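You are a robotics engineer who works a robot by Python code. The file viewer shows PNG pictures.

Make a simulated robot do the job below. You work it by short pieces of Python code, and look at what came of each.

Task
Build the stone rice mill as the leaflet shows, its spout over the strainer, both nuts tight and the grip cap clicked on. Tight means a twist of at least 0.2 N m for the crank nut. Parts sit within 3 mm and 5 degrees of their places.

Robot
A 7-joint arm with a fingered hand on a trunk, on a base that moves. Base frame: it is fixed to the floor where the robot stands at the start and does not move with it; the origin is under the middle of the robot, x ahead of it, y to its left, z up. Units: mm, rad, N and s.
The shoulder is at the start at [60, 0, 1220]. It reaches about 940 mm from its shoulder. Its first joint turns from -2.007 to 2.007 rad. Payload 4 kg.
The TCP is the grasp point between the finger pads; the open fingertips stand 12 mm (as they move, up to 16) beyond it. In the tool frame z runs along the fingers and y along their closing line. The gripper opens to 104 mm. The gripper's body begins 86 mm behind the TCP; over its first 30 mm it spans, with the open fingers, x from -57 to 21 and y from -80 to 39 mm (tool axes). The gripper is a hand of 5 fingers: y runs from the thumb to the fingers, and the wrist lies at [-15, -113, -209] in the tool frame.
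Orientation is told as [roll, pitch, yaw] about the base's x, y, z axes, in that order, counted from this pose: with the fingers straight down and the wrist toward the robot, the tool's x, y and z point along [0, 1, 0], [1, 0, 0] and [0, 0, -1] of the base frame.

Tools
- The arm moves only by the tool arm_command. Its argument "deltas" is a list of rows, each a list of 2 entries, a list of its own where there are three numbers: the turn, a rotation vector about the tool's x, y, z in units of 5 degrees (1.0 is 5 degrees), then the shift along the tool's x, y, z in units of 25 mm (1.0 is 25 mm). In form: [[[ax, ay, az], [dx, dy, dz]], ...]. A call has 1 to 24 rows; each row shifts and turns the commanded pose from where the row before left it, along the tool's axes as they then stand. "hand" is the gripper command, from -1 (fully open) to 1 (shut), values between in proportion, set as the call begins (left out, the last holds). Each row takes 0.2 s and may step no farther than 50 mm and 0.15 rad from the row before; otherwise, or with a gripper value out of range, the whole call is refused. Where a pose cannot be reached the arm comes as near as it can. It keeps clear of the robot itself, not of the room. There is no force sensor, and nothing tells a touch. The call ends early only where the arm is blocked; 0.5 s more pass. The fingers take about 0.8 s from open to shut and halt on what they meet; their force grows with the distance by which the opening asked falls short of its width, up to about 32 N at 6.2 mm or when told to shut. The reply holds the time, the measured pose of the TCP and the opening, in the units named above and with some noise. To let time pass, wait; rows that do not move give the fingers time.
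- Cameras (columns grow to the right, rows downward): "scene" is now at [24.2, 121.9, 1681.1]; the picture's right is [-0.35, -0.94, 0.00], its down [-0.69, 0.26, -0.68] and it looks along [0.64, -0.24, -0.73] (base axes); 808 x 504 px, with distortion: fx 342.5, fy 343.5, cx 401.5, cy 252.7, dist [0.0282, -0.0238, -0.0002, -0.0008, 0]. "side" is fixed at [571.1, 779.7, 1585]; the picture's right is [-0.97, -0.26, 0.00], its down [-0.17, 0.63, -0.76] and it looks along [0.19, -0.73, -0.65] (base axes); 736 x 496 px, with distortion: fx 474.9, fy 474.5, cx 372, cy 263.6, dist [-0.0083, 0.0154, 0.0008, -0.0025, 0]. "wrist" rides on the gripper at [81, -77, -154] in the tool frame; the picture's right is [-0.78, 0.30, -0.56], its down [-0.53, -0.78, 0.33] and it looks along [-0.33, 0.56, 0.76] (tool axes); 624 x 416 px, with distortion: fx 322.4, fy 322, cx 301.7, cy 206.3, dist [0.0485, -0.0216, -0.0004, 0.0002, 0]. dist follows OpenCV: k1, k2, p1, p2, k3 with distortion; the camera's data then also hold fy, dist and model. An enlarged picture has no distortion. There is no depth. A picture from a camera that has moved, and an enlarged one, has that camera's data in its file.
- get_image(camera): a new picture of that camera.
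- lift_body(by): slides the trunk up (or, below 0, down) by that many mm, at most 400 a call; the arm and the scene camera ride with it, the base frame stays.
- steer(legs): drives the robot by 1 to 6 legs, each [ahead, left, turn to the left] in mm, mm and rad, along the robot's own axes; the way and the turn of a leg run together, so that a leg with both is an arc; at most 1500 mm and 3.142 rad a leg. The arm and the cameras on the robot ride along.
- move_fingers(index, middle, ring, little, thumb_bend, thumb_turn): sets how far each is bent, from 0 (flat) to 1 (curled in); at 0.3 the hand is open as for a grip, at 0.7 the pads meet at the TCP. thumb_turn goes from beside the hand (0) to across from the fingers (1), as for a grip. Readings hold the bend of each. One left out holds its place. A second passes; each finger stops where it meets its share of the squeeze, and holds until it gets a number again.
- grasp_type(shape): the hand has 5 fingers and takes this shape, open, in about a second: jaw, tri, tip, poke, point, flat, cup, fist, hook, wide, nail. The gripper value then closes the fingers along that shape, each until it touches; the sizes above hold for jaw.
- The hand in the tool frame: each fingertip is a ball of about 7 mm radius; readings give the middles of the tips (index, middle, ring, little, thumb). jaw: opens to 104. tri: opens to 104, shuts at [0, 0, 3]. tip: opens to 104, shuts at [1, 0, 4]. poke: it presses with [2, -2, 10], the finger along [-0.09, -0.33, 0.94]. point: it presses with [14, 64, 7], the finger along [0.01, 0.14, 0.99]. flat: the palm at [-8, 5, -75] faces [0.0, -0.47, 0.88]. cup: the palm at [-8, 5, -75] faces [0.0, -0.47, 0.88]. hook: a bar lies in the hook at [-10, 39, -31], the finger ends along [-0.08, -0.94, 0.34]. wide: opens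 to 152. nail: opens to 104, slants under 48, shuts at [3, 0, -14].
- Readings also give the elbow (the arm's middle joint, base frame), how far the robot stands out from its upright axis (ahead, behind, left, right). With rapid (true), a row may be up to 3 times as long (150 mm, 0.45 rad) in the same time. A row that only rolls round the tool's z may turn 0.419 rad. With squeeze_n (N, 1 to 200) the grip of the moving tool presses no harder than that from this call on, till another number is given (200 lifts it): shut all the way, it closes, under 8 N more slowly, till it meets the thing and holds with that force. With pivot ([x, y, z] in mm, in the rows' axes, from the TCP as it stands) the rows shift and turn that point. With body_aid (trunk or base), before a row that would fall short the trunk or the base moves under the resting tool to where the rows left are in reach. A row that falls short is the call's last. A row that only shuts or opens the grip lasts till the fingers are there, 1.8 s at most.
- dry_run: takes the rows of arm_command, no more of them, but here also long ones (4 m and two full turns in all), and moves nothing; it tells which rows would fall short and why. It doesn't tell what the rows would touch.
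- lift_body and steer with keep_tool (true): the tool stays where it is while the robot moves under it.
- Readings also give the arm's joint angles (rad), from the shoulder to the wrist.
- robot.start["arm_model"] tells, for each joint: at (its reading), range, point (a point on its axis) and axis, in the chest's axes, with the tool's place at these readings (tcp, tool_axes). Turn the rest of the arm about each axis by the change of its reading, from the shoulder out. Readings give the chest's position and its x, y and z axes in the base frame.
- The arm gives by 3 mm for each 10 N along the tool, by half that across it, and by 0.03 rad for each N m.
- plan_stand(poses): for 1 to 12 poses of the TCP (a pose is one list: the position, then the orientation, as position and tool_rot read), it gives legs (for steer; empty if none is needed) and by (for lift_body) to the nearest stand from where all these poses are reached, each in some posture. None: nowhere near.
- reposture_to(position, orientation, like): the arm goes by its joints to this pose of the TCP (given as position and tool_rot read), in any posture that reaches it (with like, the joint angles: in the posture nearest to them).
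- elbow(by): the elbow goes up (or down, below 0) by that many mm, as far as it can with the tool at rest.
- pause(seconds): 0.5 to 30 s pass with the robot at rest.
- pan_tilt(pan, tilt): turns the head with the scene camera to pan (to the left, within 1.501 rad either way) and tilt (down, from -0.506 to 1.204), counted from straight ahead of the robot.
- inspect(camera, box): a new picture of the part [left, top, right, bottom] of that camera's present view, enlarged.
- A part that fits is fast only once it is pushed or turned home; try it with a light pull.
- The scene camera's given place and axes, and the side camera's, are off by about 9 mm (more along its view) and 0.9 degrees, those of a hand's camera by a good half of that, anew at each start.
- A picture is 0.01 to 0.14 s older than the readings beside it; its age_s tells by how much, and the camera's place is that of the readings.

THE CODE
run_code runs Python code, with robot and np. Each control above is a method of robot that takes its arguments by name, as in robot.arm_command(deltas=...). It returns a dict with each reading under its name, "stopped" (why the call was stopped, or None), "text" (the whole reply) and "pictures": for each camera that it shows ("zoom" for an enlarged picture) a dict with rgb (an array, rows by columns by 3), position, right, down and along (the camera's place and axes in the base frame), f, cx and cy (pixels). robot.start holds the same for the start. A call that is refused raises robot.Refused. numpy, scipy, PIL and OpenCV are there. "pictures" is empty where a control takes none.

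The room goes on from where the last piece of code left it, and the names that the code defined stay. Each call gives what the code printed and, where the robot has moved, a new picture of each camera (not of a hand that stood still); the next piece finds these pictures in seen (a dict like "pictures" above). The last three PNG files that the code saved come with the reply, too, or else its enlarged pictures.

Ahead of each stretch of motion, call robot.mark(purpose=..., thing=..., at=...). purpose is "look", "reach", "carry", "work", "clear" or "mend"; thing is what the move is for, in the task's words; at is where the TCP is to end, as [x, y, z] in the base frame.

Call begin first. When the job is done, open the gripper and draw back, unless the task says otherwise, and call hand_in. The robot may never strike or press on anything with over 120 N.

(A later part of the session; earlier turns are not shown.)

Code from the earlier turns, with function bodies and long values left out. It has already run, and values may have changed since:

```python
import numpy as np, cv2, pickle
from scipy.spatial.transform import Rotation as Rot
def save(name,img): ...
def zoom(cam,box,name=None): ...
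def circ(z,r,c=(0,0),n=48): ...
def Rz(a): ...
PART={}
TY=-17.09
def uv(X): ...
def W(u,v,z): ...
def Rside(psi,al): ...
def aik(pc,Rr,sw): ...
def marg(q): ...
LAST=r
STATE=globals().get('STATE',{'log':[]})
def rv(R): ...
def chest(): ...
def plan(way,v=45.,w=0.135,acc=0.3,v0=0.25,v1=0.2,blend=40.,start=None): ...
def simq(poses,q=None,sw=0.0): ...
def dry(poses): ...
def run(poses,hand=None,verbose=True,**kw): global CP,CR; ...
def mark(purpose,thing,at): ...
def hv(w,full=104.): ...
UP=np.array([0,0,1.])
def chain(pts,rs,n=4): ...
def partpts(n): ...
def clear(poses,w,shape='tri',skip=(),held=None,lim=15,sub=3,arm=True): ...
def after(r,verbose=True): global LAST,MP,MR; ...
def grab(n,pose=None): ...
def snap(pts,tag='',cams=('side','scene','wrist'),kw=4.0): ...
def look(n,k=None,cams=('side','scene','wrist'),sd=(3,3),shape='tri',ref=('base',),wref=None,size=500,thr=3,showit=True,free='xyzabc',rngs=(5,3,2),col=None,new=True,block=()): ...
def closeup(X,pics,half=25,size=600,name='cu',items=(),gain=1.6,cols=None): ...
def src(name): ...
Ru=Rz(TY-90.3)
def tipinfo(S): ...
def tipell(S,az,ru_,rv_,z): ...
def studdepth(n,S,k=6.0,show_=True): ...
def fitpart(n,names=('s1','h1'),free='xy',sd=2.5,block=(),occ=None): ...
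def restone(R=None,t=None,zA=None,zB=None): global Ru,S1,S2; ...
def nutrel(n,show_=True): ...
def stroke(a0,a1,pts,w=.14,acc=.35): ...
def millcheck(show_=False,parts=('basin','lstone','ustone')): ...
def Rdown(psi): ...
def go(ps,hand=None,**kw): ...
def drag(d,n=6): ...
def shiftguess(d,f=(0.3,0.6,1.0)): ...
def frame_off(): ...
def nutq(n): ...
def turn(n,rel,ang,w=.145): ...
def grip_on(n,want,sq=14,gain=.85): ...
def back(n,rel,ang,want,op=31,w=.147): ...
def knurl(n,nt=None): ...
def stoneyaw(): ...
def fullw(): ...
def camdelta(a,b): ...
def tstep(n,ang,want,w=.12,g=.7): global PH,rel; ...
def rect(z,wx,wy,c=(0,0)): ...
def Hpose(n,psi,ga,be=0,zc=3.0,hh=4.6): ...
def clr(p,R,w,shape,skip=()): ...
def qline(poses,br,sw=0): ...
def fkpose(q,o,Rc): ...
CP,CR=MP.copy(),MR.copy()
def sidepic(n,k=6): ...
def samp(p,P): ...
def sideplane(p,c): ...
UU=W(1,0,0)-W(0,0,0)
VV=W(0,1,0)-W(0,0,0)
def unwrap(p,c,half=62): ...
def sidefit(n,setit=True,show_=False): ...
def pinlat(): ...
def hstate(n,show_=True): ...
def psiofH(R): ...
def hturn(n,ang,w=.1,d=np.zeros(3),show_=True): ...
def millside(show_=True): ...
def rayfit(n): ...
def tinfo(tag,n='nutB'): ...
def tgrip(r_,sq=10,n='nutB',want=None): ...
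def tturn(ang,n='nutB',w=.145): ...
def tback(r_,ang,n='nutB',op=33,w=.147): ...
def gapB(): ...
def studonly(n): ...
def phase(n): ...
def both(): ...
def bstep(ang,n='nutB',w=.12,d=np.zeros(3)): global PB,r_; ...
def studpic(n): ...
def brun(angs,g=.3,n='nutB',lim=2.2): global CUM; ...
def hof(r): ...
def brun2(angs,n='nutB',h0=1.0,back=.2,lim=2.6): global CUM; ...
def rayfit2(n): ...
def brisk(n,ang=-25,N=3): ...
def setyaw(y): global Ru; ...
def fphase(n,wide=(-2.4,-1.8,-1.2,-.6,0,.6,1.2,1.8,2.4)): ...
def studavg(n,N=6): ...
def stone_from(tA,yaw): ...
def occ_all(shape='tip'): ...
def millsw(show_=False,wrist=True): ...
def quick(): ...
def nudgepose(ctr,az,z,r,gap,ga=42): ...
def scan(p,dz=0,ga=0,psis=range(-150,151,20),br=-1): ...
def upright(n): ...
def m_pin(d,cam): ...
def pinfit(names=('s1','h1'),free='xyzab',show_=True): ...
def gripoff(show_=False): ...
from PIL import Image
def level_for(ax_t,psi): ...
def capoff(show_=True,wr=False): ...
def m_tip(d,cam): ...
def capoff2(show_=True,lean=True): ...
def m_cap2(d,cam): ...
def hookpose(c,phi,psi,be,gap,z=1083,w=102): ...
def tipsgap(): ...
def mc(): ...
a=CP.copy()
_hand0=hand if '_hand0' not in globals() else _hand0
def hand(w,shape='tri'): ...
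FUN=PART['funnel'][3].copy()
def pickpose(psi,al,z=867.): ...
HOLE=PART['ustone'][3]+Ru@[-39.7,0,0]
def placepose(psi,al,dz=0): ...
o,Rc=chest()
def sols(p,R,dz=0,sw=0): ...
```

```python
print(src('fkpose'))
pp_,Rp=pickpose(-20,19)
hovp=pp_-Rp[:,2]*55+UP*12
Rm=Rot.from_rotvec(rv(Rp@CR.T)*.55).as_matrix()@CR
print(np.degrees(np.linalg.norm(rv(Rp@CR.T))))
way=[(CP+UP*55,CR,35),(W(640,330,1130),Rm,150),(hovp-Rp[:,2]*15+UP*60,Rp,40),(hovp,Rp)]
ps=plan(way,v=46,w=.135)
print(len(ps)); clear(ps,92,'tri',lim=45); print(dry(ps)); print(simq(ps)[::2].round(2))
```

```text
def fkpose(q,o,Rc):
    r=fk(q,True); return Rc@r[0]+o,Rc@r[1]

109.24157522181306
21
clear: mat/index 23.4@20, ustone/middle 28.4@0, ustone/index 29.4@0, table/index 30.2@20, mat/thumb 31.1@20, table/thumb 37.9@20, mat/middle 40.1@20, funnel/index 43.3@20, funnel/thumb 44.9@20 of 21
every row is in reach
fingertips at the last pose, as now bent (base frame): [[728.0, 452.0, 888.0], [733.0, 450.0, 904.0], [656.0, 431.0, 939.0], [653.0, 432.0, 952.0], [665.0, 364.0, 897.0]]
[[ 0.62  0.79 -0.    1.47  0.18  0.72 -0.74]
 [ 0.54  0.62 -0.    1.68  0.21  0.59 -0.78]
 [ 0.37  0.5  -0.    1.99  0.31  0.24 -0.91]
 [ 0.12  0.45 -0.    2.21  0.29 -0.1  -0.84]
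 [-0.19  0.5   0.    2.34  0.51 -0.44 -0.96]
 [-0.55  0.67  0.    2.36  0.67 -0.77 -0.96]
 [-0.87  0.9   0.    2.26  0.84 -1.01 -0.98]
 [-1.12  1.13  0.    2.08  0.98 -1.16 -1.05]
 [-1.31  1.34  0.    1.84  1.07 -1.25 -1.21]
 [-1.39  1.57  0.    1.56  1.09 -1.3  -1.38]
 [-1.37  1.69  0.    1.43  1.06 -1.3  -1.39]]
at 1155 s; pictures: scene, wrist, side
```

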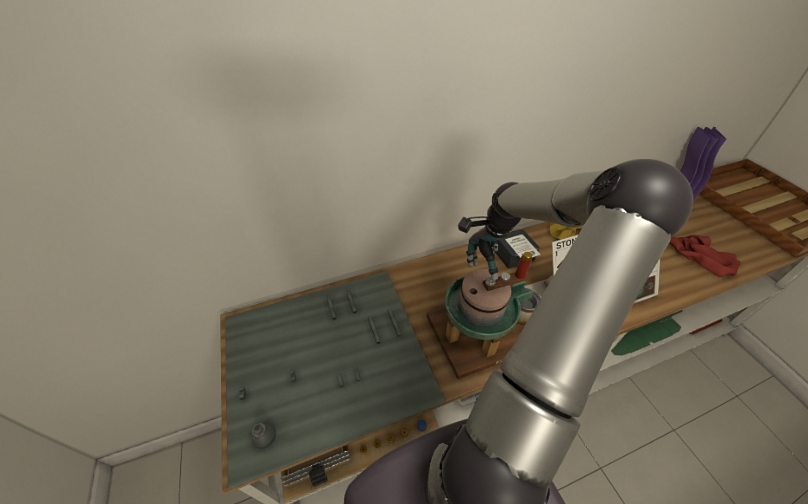

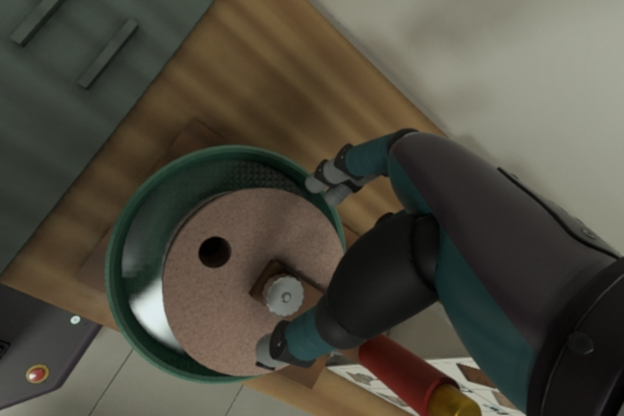

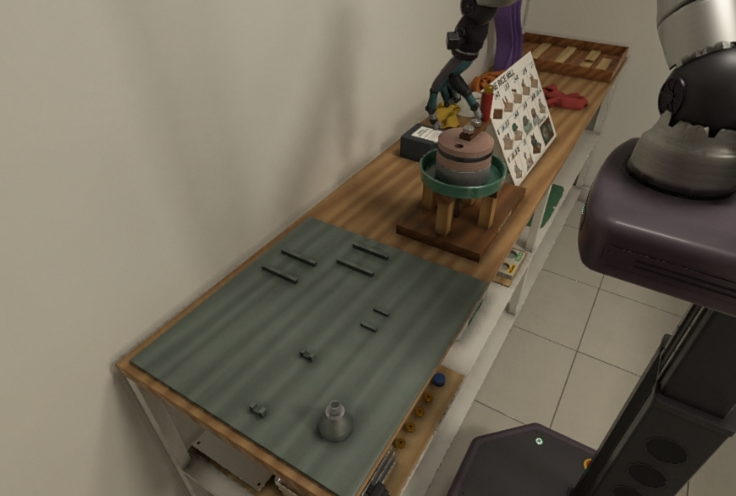

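```python
way=[(CP+UP*55,CR,35),(W(690,340,1120),Rm,150),(hovp-Rp[:,2]*10+UP*65,Rp,40),(hovp,Rp)]
ps=plan(way,v=46,w=.135); clear(ps,92,'tri',lim=45)
mark('reach','funnel',pp_)
go(ps,hand=hv(80,102),squeeze_n=14)
r=robot.move_fingers(index=0.39,middle=0.05,ring=0.03,little=0.0,thumb_bend=0.39,thumb_turn=1.0); after(r); print(r['text'])
```

```text
clear: mat/index 23.4@20, ustone/middle 28.6@0, ustone/index 29.6@0, table/index 30.2@20, mat/thumb 31.1@20, table/thumb 37.9@20, mat/middle 40.1@20, funnel/index 43.3@20, funnel/thumb 44.9@20 of 21
t 1161.8 stopped None | tcp [545.  595.9 899.3] err [-3.1 -0.7  1.4] [-2.2 -0.6  0.2] rot [0.05 0.02 0.41] | w 82.7 q [-1.5   1.69 -0.12  1.45  1.17 -1.2  -1.31] cz 1371.2
t 1163.2 stopped None | tcp [545.2 595.8 899.4] err [-2.9 -0.8  1.5] [-2.  -0.8  0.2] rot [0.03 0.01 0.4 ] | w 81.1 q [-1.49  1.69 -0.12  1.45  1.17 -1.2  -1.31] cz 1371.2
time: 1163.2
position: [697.1, 409.0, 898.1]
tool_rot: [-1.237, 0.001, 0.93]
gripper_width: 81.1
shape: fingers
bend: [0.39, 0.17, 0.85, 0.87, 0.41, 0.98]
fingertips: [[5.5, 47.4, 4.3], [-10.9, 81.6, -5.0], [-26.0, -3.4, -37.7], [-38.4, -5.6, -47.9], [0.6, -48.4, 2.7]]
joint angles: [-1.494, 1.689, -0.119, 1.454, 1.173, -1.199, -1.314]
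elbow: [435.5, 448.2, 1330.4]
trunk travel left (down, up): [-951.0, 39.0]
robot x, y, heading: [251.3, 139.4, -0.289]
stands out: [386.0, 276.0, 481.0, 276.0]
chest position: [255.3, 143.4, 1371.2]
chest axes: [[0.9589, -0.2839, -0.0003], [0.2839, 0.9589, -0.0025], [0.001, 0.0023, 1.0]]
head pan, tilt: [-0.358, 0.82]
at 1163 s; pictures: scene, wrist, side
```

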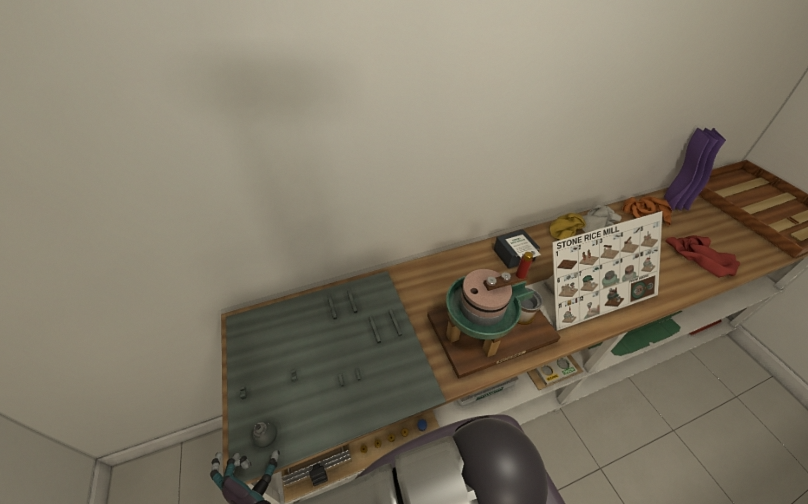

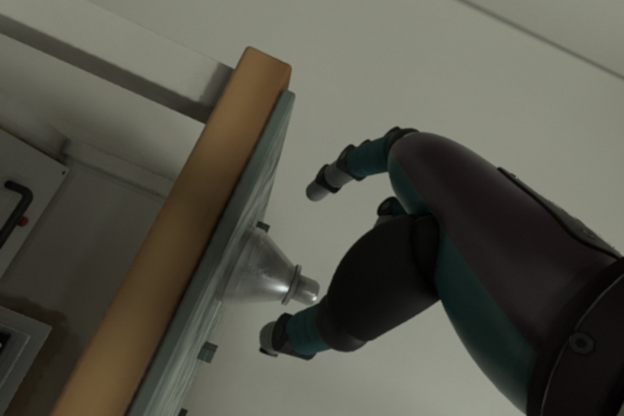

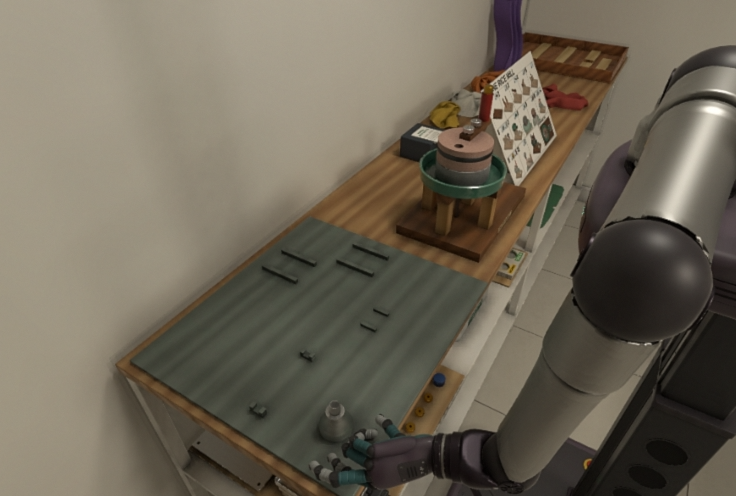

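```python
r=robot.get_image(camera='side'); print(r['text'][:600])
p=zoom('side',[290,385,470,496]); Image.fromarray(p['rgb']).save('fz1.png')
p=zoom('wrist',[200,200,340,330]); Image.fromarray(p['rgb']).save('fz2.png')
```

```text
taken
at 1163 s; pictures: fz1.png, fz2.png
```

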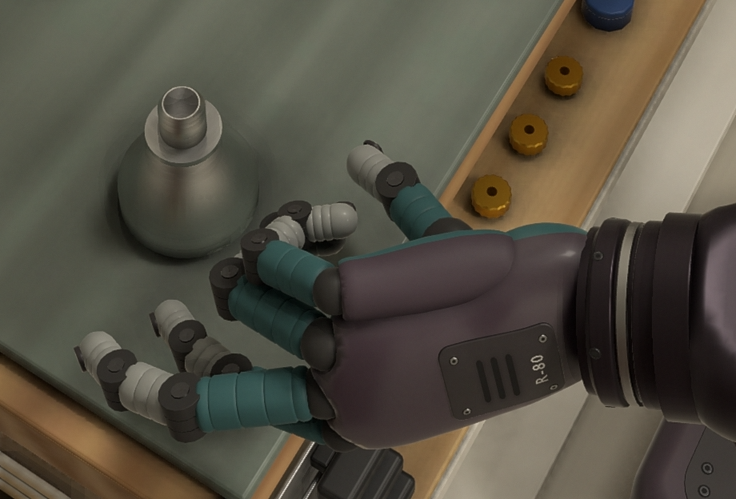

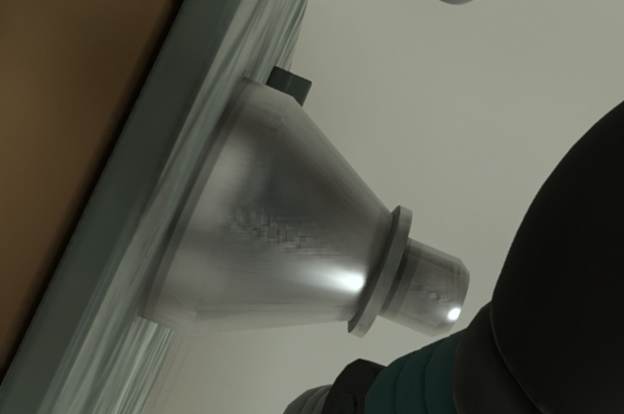

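```python
r=robot.move_fingers(middle=0.05,ring=0.03,little=0.0); after(r); print(r['bend'],r['fingertips'],r['stopped'])
```

```text
t 1164.7 stopped None | tcp [545.2 595.7 899.4] err [-2.9 -0.9  1.5] [-2.  -0.8  0.2] rot [0.03 0.01 0.4 ] | w 81.1 q [-1.49  1.69 -0.12  1.45  1.17 -1.2  -1.31] cz 1371.2
[0.39, 0.07, 0.73, 0.76, 0.42, 0.98] [[5.5, 47.4, 4.3], [-10.7, 95.8, -11.0], [-27.1, 11.9, -19.7], [-38.6, 7.6, -31.9], [0.6, -48.4, 2.7]] None
at 1165 s; pictures: scene, wrist, side
```

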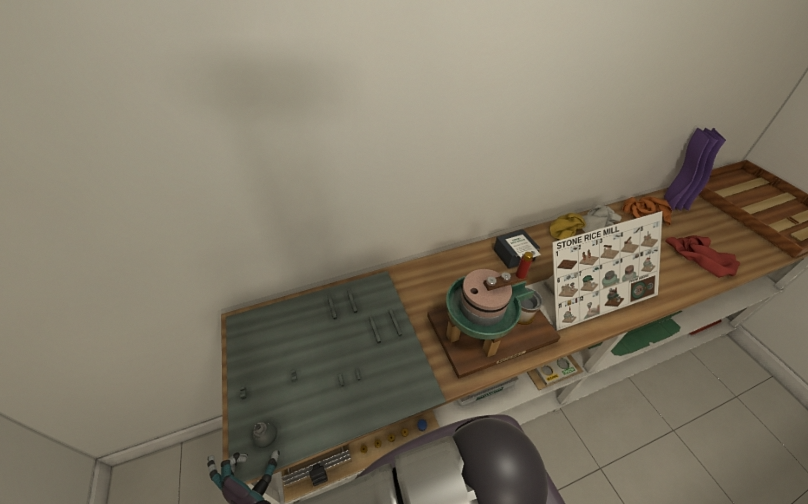

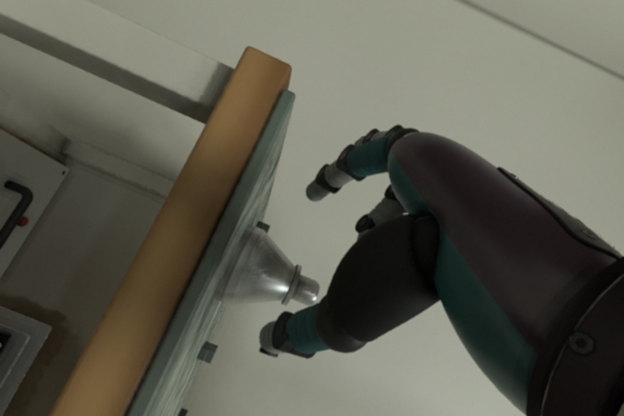

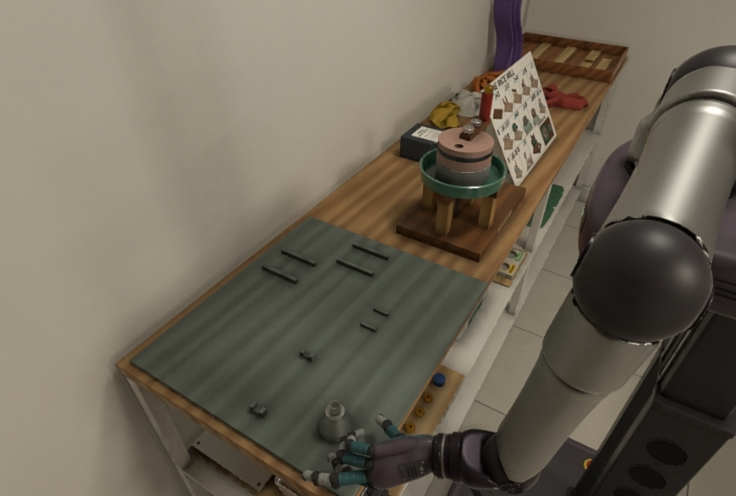

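```python
Ti=np.array([5.6,35.8,4.3]); Tt=np.array([0.6,-36.5,2.7])
def pickR(psi,al):
    R=Rside(psi,al)@Rz(180)
    for _ in range(3):
        d=R@(Ti-Tt); e=np.arcsin((d[2]+0.4)/np.linalg.norm(d)); f=Rz(TY+psi)@[1,0,0]; R=Rot.from_rotvec(-f*e).as_matrix()@R
    return R
Rp=pickR(-20,19); print((Rp@(Ti-Tt)).round(2))
ctr_t=(Ti+Tt)/2
b=FUN.copy(); b[2]=866.8
pp_=b-Rp@ctr_t
p1=pp_-Rp[:,2]*45+UP*6
clear([(p1,Rp),(pp_,Rp)],80,'pin2',lim=30)
go(plan([(p1,Rp)],v=10,w=.05),squeeze_n=200)
r=robot.move_fingers(middle=0.05,ring=0.03,little=0.0); after(r); print(r['bend'],r['fingertips'],r['stopped'])
```

```text
[43.62 57.89 -0.4 ]
clear: mat/thumb 0.9@1, mat/index 7.1@1, table/thumb 7.7@1, funnel/thumb 8.8@1, funnel/index 9.7@1, table/index 13.9@1, mat/palm 20.6@1, table/palm 27.4@1 of 2
t 1166.0 stopped None | tcp [554.6 592.1 890.8] err [-2.5 -0.2 -0.7] [-2.2 -0.5 -0.5] rot [-0.17  0.11  0.39] | w 81.1 q [-1.49  1.74 -0.14  1.42  1.15 -1.23 -1.24] cz 1371.2
t 1167.5 stopped None | tcp [554.5 592.1 890.8] err [-2.6 -0.2 -0.8] [-2.3 -0.4 -0.6] rot [-0.2   0.13  0.39] | w 83.6 q [-1.49  1.73 -0.13  1.42  1.15 -1.23 -1.24] cz 1371.2
[0.39, 0.05, 0.08, 0.04, 0.11, 1.0] [[5.5, 47.4, 4.3], [-11.3, 99.8, -13.4], [-32.3, 89.6, -17.3], [-52.6, 74.2, -33.9], [-0.6, -51.6, 3.4]] None
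at 1167 s; pictures: scene, wrist, side
```

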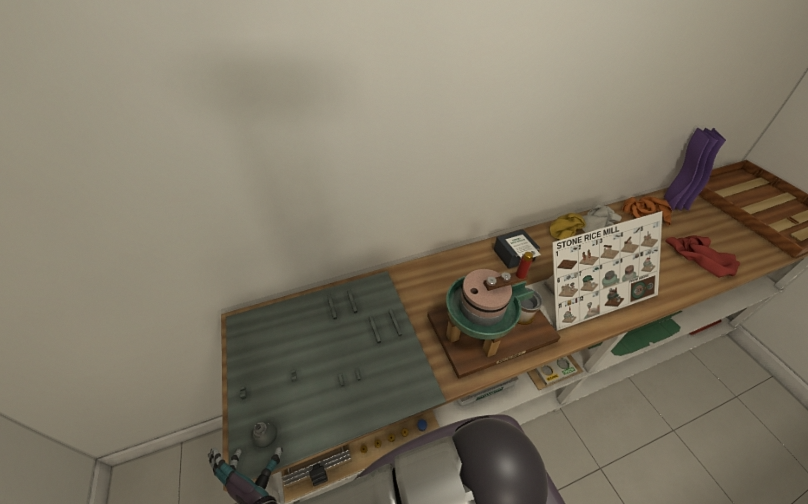

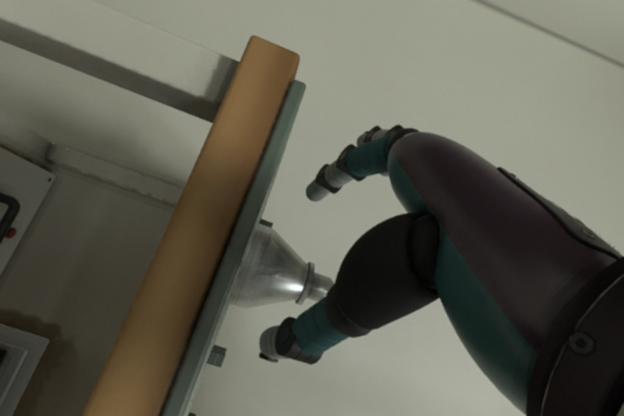

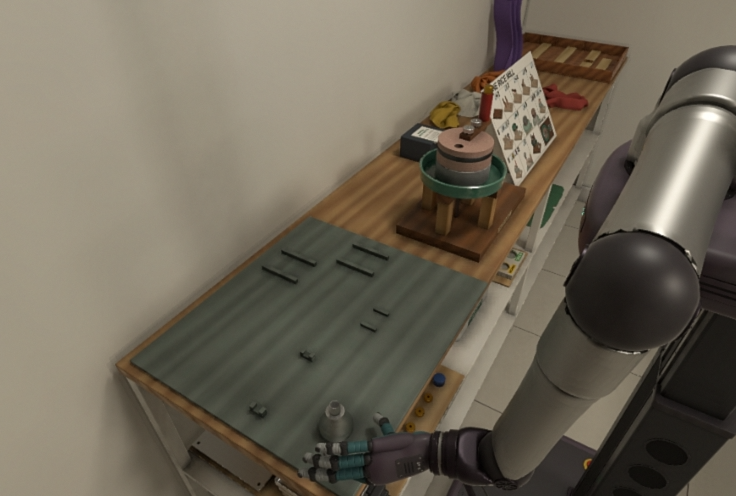

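```python
look('funnel',cams=('side','scene'),sd=(2,0.01),shape='pin2',ref=None,free='xyz',showit=False); print(uv(PART['funnel'][3]))
err=MP-CP
tg=pp_-err*0.9+UP*1.0
go(plan([(tg-Rp[:,2]*14+UP*1.5,Rp,8),(tg,Rp)],v=13),squeeze_n=14)
def tipsrel():
    T=np.array(LAST['fingertips'])@MR.T+MP; f=Rz(TY-20)@[1,0,0]; l=np.cross(UP,f); c=PART['funnel'][3]
    for n,t in(('index',T[0]),('thumb',T[4])): print(n,'ahead %.1f left %.1f z %.1f'%((t-c)@f,(t-c)@l,t[2]))
tipsrel()
snap(np.vstack([partpts('funnel'),FUN+circ(-40,60,n=8)[:,:3]]),'1',('side','scene'))
save('fz3',closeup(FUN-UP*25,['s1','h1'],62,750,None,['funnel'],gain=1.5))
```

```text
coarse [ 0.1 -0.1 -0.1] [0. 0. 0.] score 1.167
fit2 [599.6 577.9 906.3] [(124, 0.26), (120, 0.2)] cam shifts [[0.4, -0.5, -0.9], [2.2, 1.3, -5.2]]
[599.58 577.87 906.3 ]
t 1169.4 stopped None | tcp [596.7 577.  872.9] err [-3.1 -1.9  0.3] [-3.  -1.3 -0.6] rot [-0.14  0.16  0.34] | w 94.1 q [-1.43  1.79 -0.21  1.38  1.1  -1.18 -1.19] cz 1368.4
index ahead -0.4 left 45.9 z 869.3
thumb ahead -2.7 left -63.4 z 865.8
at 1169 s; pictures: scene, wrist, side, fz3.png
```

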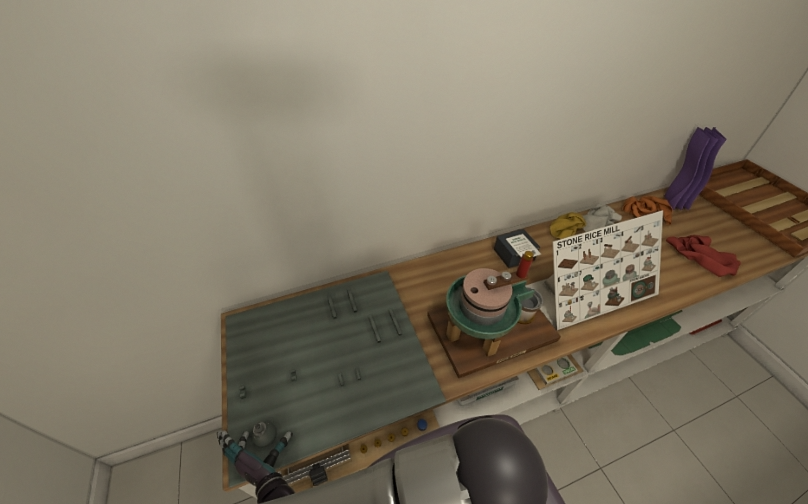

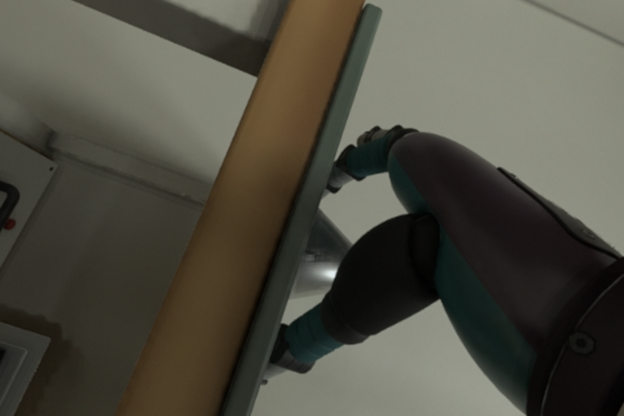

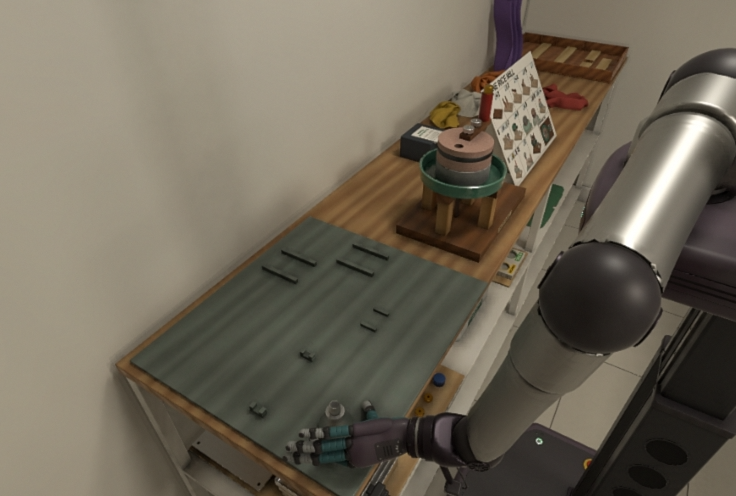

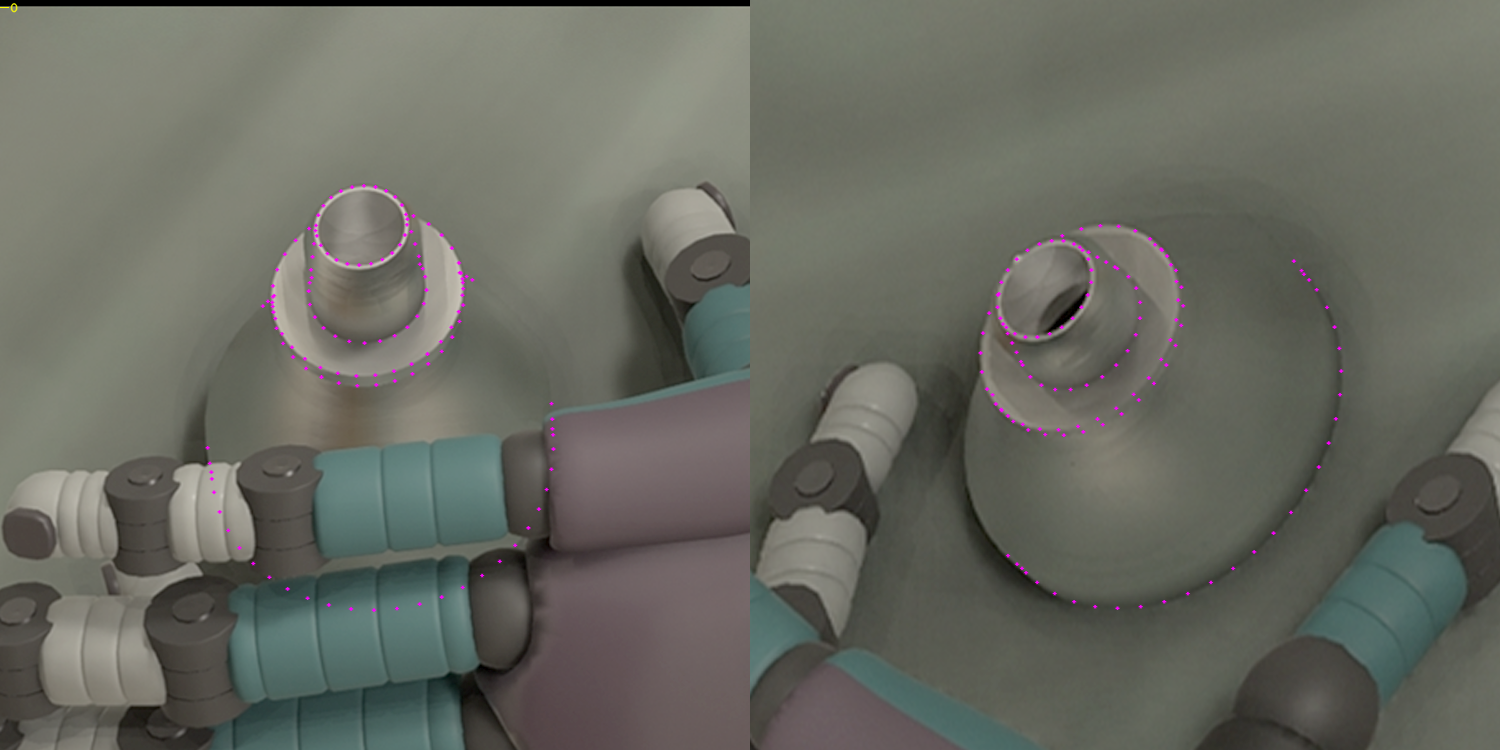

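```python
print(LAST['text'])
def thumbshow(name):
    T=np.array(LAST['fingertips'])@MR.T+MP
    p=zoom('wrist',[200,130,400,400]); Image.fromarray(p['rgb']).save(name+'w.png')
    p=zoom('scene',[215,405,305,475]); Image.fromarray(p['rgb']).save(name+'h.png')
    p=zoom('side',[290,385,410,466]); Image.fromarray(p['rgb']).save(name+'s.png')
thumbshow('fz4')
```

```text
time: 1169.4
position: [740.2, 376.6, 872.0]
tool_rot: [-1.237, -0.066, 0.929]
gripper_width: 94.1
shape: fingers
bend: [0.39, 0.05, 0.03, 0.01, 0.34, 1.0]
fingertips: [[5.5, 47.4, 4.3], [-11.3, 99.8, -13.4], [-32.0, 94.7, -21.3], [-52.5, 76.1, -36.8], [3.2, -61.9, 0.4]]
joint angles: [-1.426, 1.791, -0.206, 1.379, 1.098, -1.182, -1.189]
elbow: [454.7, 431.5, 1290.4]
joints allow a turn about the tool's z of: [0.0, -1.047]
trunk travel left (down, up): [-951.0, 39.0]
robot x, y, heading: [251.3, 139.4, -0.289]
stands out: [435.0, 276.0, 472.0, 276.0]
chest position: [254.5, 141.5, 1368.4]
chest axes: [[0.9589, -0.2838, -0.0005], [0.2838, 0.9589, -0.0024], [0.0011, 0.0021, 1.0]]
head pan, tilt: [-0.358, 0.82]
at 1169 s; pictures: fz4w.png, fz4h.png, fz4s.png
```

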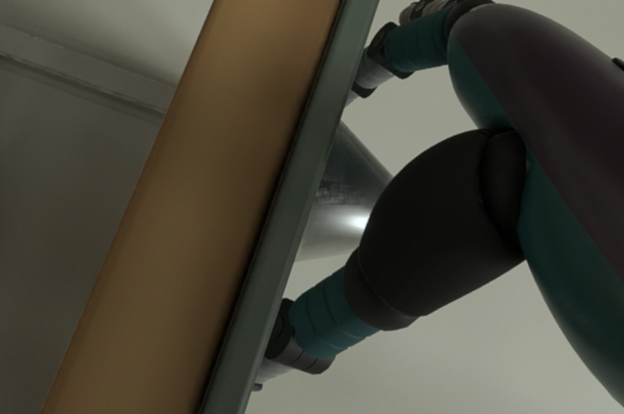

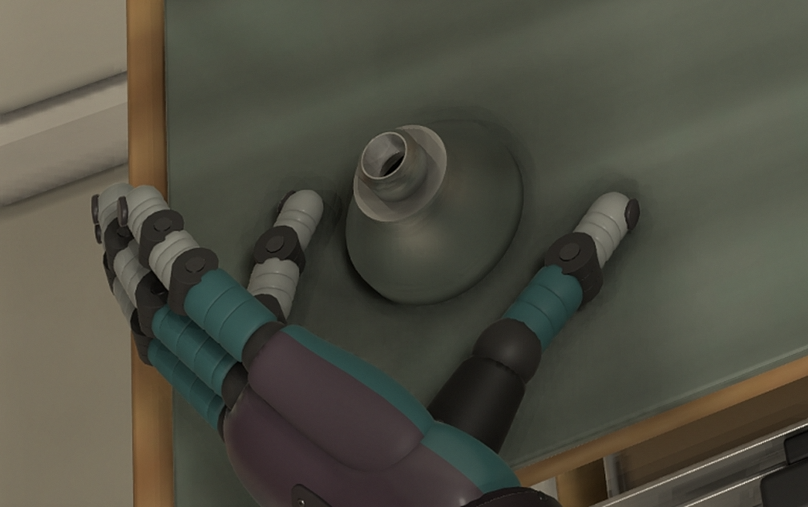

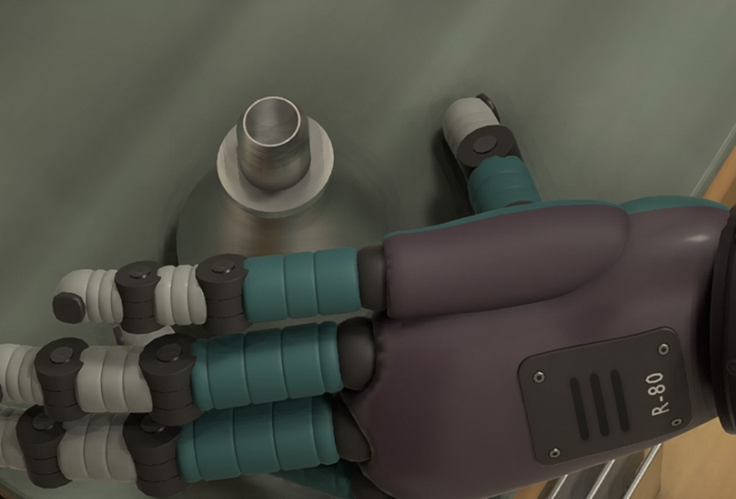

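```python
r=robot.move_fingers(index=0.44,thumb_bend=0.46,thumb_turn=1.0); after(r); print(r['bend'],r['fingertips'],r['stopped']); tipsrel()
```

```text
t 1170.9 stopped None | tcp [596.5 576.8 872.8] err [-3.3 -2.   0.2] [-3.1 -1.5 -0.8] rot [-0.1   0.16  0.33] | w 87.7 q [-1.43  1.79 -0.21  1.38  1.1  -1.18 -1.19] cz 1368.4
[0.44, 0.05, 0.03, 0.01, 0.15, 1.0] [[7.0, 41.6, 3.8], [-11.3, 99.8, -13.4], [-32.0, 94.7, -21.3], [-52.5, 76.1, -36.8], [-5.7, -61.7, -0.2]] None
index ahead -1.4 left 40.0 z 867.6
thumb ahead -0.5 left -63.9 z 874.2
at 1171 s; pictures: scene, wrist, side
```

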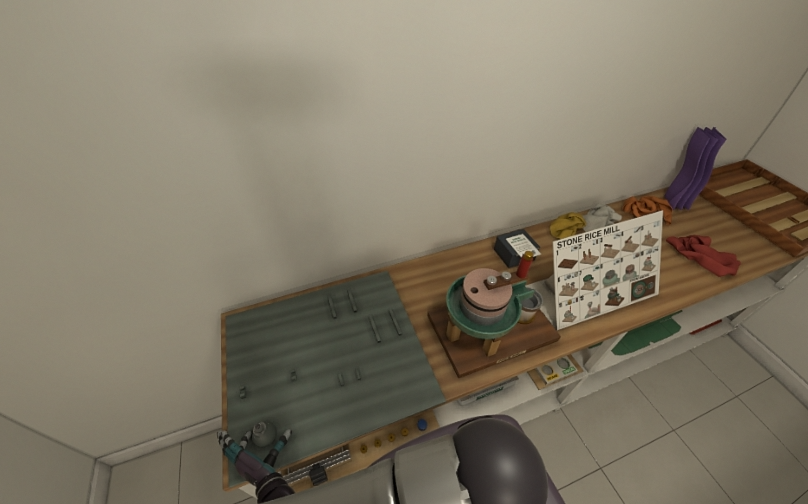

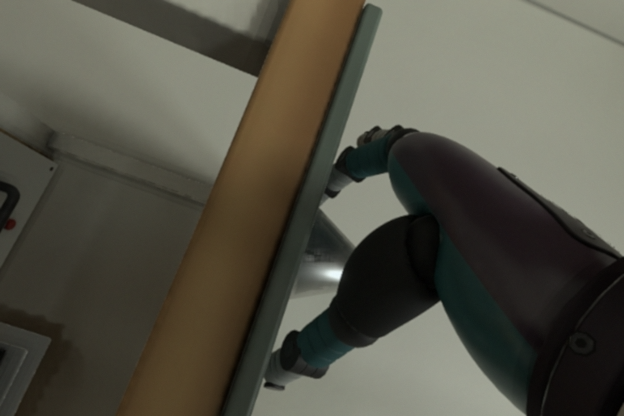

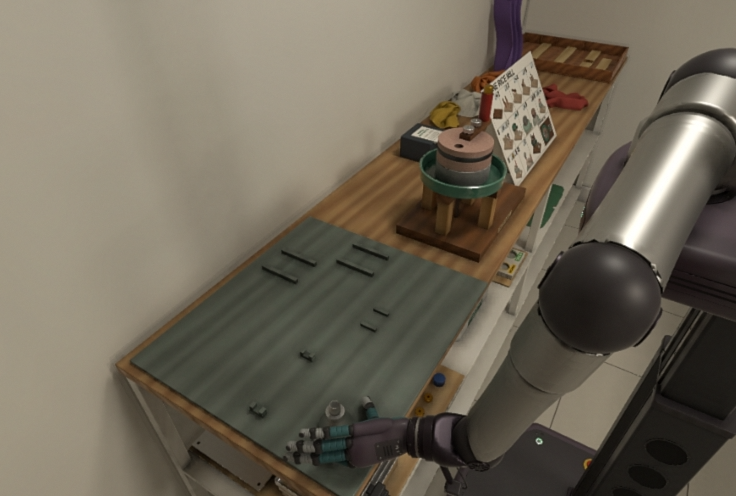

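```python
f_=Rz(TY-20)@[1,0,0]; l_=np.cross(UP,f_)
go([(CP+l_*1.6+f_*.8,CR)],squeeze_n=200)
r=robot.move_fingers(thumb_bend=0.44,thumb_turn=1.0); after(r); print(r['bend'],r['fingertips'],r['stopped']); tipsrel()
```

```text
t 1171.7 stopped None | tcp [597.4 580.3 871.4] err [-3.7  0.3 -1.2] [-4.6  0.1  0.9] rot [-0.15  0.15  0.43] | w 87.6 q [-1.42  1.79 -0.21  1.37  1.1  -1.18 -1.2 ] cz 1368.4
t 1173.1 stopped None | tcp [597.5 580.4 871.4] err [-3.6  0.4 -1.1] [-4.6  0.3  0.9] rot [-0.12  0.17  0.44] | w 77.0 q [-1.42  1.79 -0.21  1.37  1.1  -1.18 -1.2 ] cz 1368.4
[0.44, 0.05, 0.03, 0.01, 0.33, 1.0] [[7.0, 41.6, 3.8], [-11.3, 99.8, -13.4], [-32.0, 94.7, -21.3], [-52.5, 76.1, -36.8], [-0.9, -50.8, 2.5]] None
index ahead -1.8 left 43.7 z 866.3
thumb ahead 0.2 left -49.0 z 868.2
at 1173 s; pictures: scene, wrist, side
```

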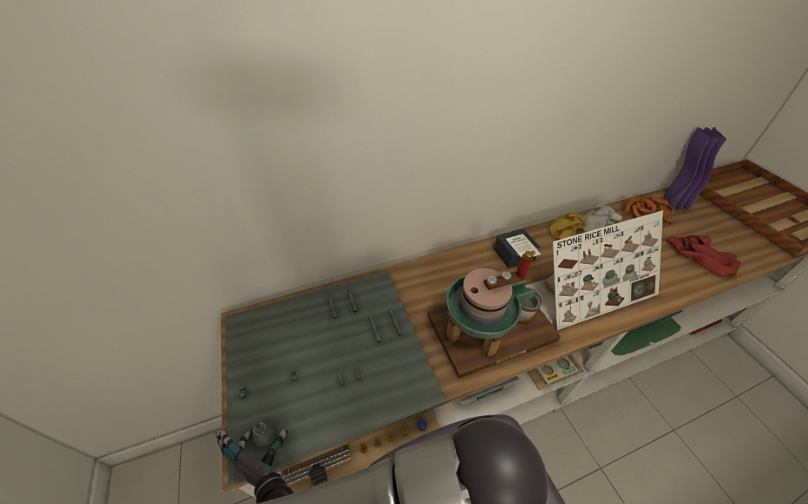

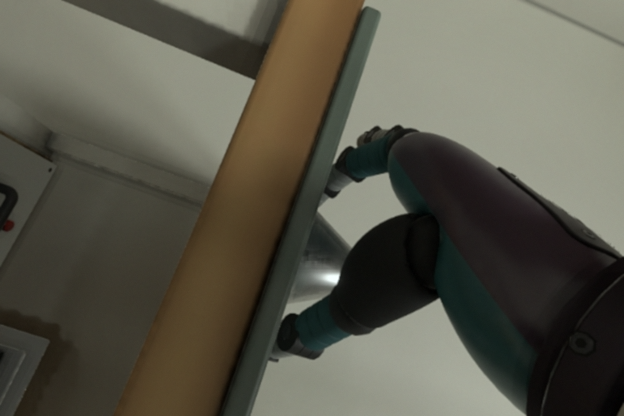

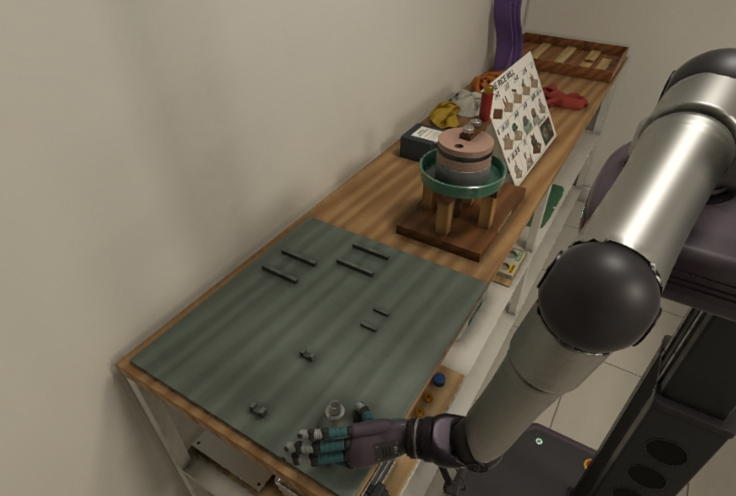

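```python
r=robot.pause(seconds=0.5); after(r); print(r['bend'],r['fingertips'],r['stopped']); tipsrel()
```

```text
t 1173.6 stopped None | tcp [597.5 580.5 871.5] err [-3.7  0.5 -1.1] [-4.6  0.3  0.9] rot [-0.12  0.17  0.44] | w 76.0 q [-1.42  1.79 -0.21  1.37  1.1  -1.18 -1.2 ] cz 1368.4
[0.44, 0.05, 0.03, 0.01, 0.33, 1.0] [[7.0, 41.6, 3.8], [-11.3, 99.8, -13.4], [-32.0, 94.7, -21.3], [-52.5, 76.1, -36.8], [-1.4, -49.7, 3.5]] None
index ahead -1.9 left 43.8 z 866.3
thumb ahead 1.3 left -47.8 z 868.4
at 1174 s; pictures: scene, wrist, side
```

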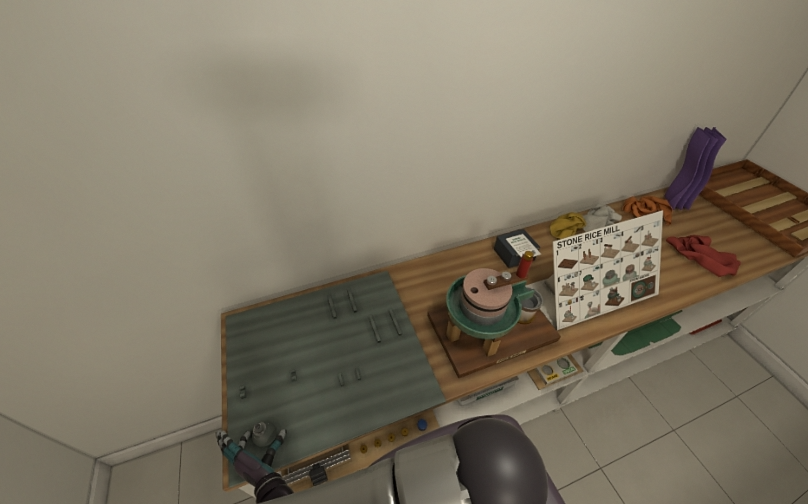

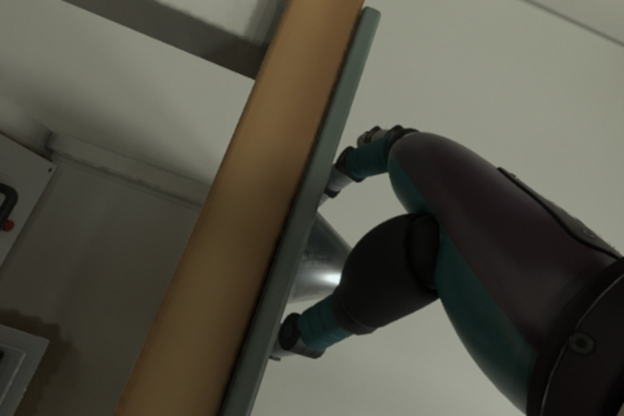

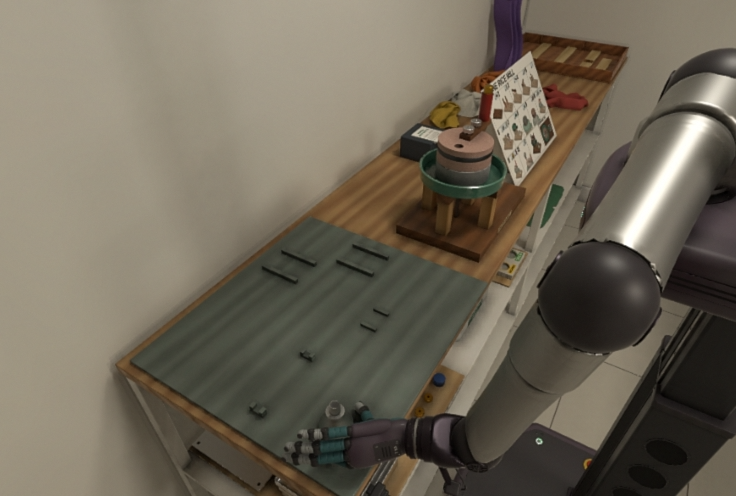

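```python
run([(CP,CR)],squeeze_n=20)
r=robot.move_fingers(index=0.7,thumb_bend=0.7,thumb_turn=1.0); after(r); print(r['bend'],r['fingertips'],r['stopped']); tipsrel()
look('funnel',cams=('side','scene'),sd=(3,0.01),shape='pin2',ref=None,free='xyzab',showit=False); print(uv(PART['funnel'][3]),np.degrees(uv(PART['funnel'][2][:,2])[:2])); tipsrel()
thumbshow('fz5')
```

```text
t 1173.8 stopped None | tcp [597.5 580.5 871.4] err [-3.7  0.5 -1.1] [-4.6  0.3  0.9] rot [-0.12  0.17  0.44] | w 76.7 q [-1.42  1.79 -0.21  1.37  1.1  -1.18 -1.2 ] cz 1368.4
t 1175.2 stopped None | tcp [597.5 580.5 871.8] err [-3.7  0.4 -0.8] [-4.6  0.3  1.3] rot [-0.12  0.14  0.44] | w 50.7 q [-1.42  1.79 -0.21  1.37  1.1  -1.18 -1.2 ] cz 1368.4
[0.45, 0.05, 0.03, 0.01, 0.09, 1.0] [[8.2, 36.0, 7.5], [-11.3, 99.8, -13.4], [-32.0, 94.7, -21.3], [-52.5, 76.1, -36.8], [-0.1, -29.7, 7.0]] None
index ahead 1.3 left 38.3 z 863.9
thumb ahead 4.0 left -27.7 z 867.7
coarse [ 2.5  4.3 -0.4] [-0.  0.  0.] score 1.16
fit2 [602.  582.2 906.1] [(97, 0.21), (111, 0.25)] cam shifts [[0.6, -0.8, -1.6], [2.0, 1.2, -4.6]]
[602.   582.24 906.14] [-0.02 -0.19]
index ahead 0.5 left 33.4 z 863.9
thumb ahead 3.2 left -32.7 z 867.7
at 1175 s; pictures: scene, wrist, side, fz5w.png, fz5h.png, fz5s.png
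```

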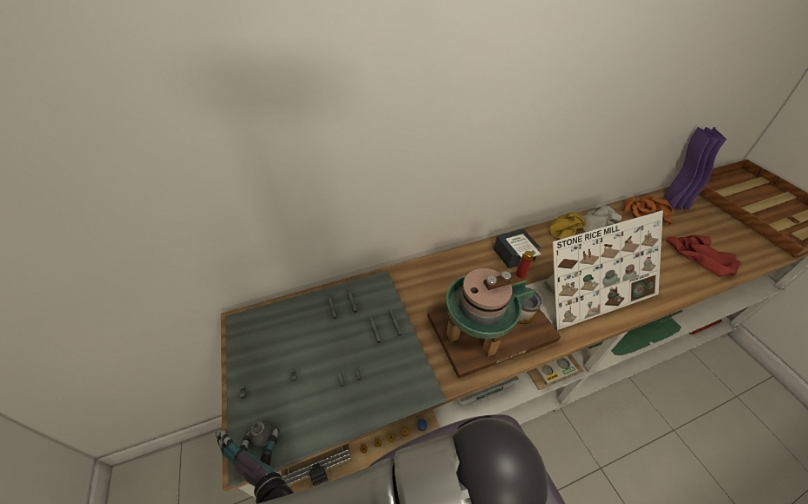

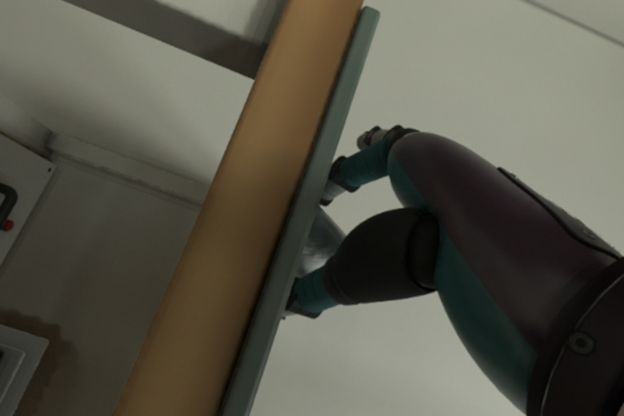

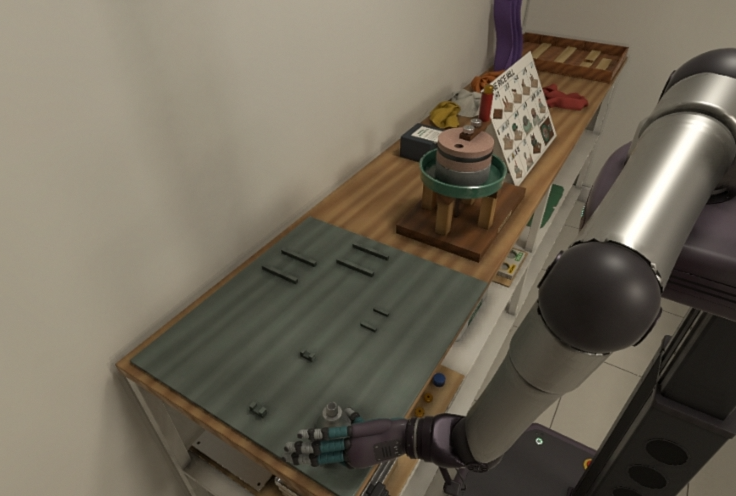

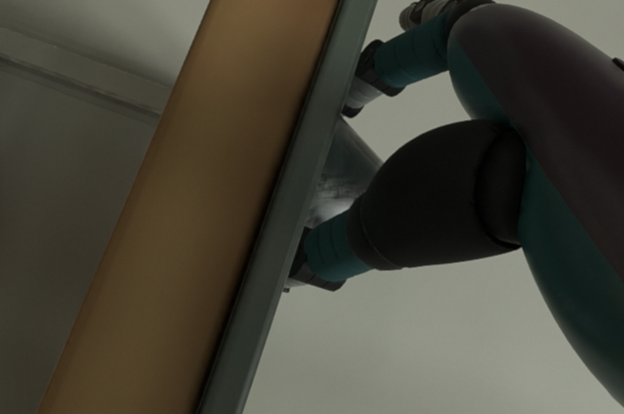

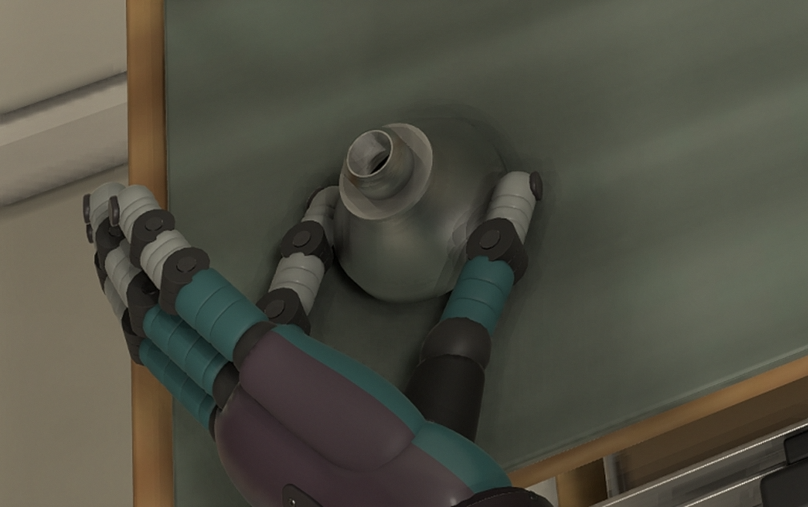

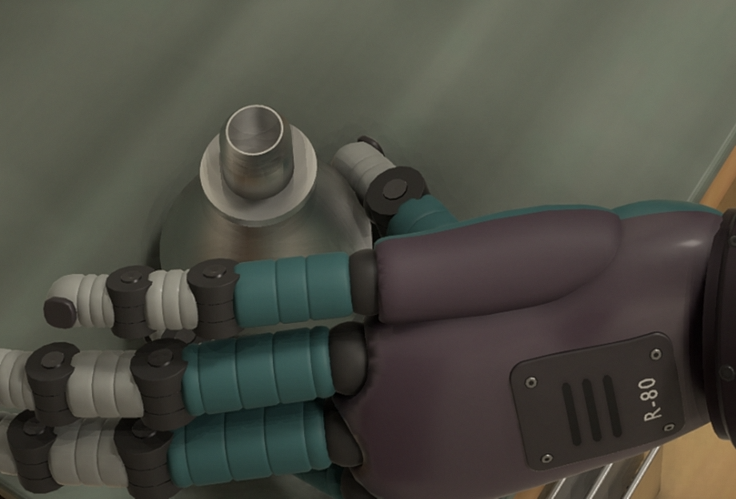

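```python
grab('funnel'); Rh_,th_=STATE['T']; m_t=Rh_[:,2]; print(m_t.round(3),th_.round(1))
def placeR(psi,m_t):
    R=Rside(psi,-19); a=R@m_t; c=np.cross(a,UP); return Rot.from_rotvec(c/np.linalg.norm(c)*np.arcsin(np.linalg.norm(c))).as_matrix()@R
def hand_fix():
    pass
Rpl=placeR(-65,m_t)
seat=HOLE.copy()
pfin=seat-Rpl@th_
phov=pfin+UP*(18.6+22)
o,Rc=chest()
qa=simq([(CP+UP*150,CR)],sw=-.2)[0]; print(qa.round(2))
qb=[q for q in sols(phov+UP*15+VV*50-UU*25,Rpl,0,-.5) if q[5]<0][0]; print(qb.round(2))
for s in np.linspace(0,1,7):
    p,R=fkpose(qa*(1-s)+qb*s,o,Rc); print(uv(p).round(0),uv(R[:,2]).round(2),uv(R[:,0]).round(2))
```

```text
[ 0.94 -0.07  0.33] [-33.4   5.4  -7.7]
[-1.37  1.35 -0.16  1.79  0.98 -1.22 -1.22]
[-0.42  1.41 -0.43  1.59  2.18 -1.54  1.46]
[ 601.  580. 1023.] [ 0.9  -0.3  -0.33] [-0.28  0.17 -0.94]
[ 676.  497. 1038.] [ 0.75 -0.45 -0.49] [-0.07  0.68 -0.73]
[ 731.  402. 1061.] [ 0.68 -0.46 -0.57] [ 0.34  0.89 -0.32]
[ 759.  298. 1091.] [ 0.72 -0.47 -0.51] [0.63 0.75 0.2 ]
[ 756.  190. 1125.] [ 0.76 -0.57 -0.31] [0.6  0.45 0.66]
[ 718.   93. 1159.] [ 0.67 -0.74 -0.  ] [0.26 0.23 0.94]
[ 651.   18. 1185.] [ 0.38 -0.87  0.33] [-0.2   0.27  0.94]
at 1175 s; pictures: none, as the robot has not moved
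```

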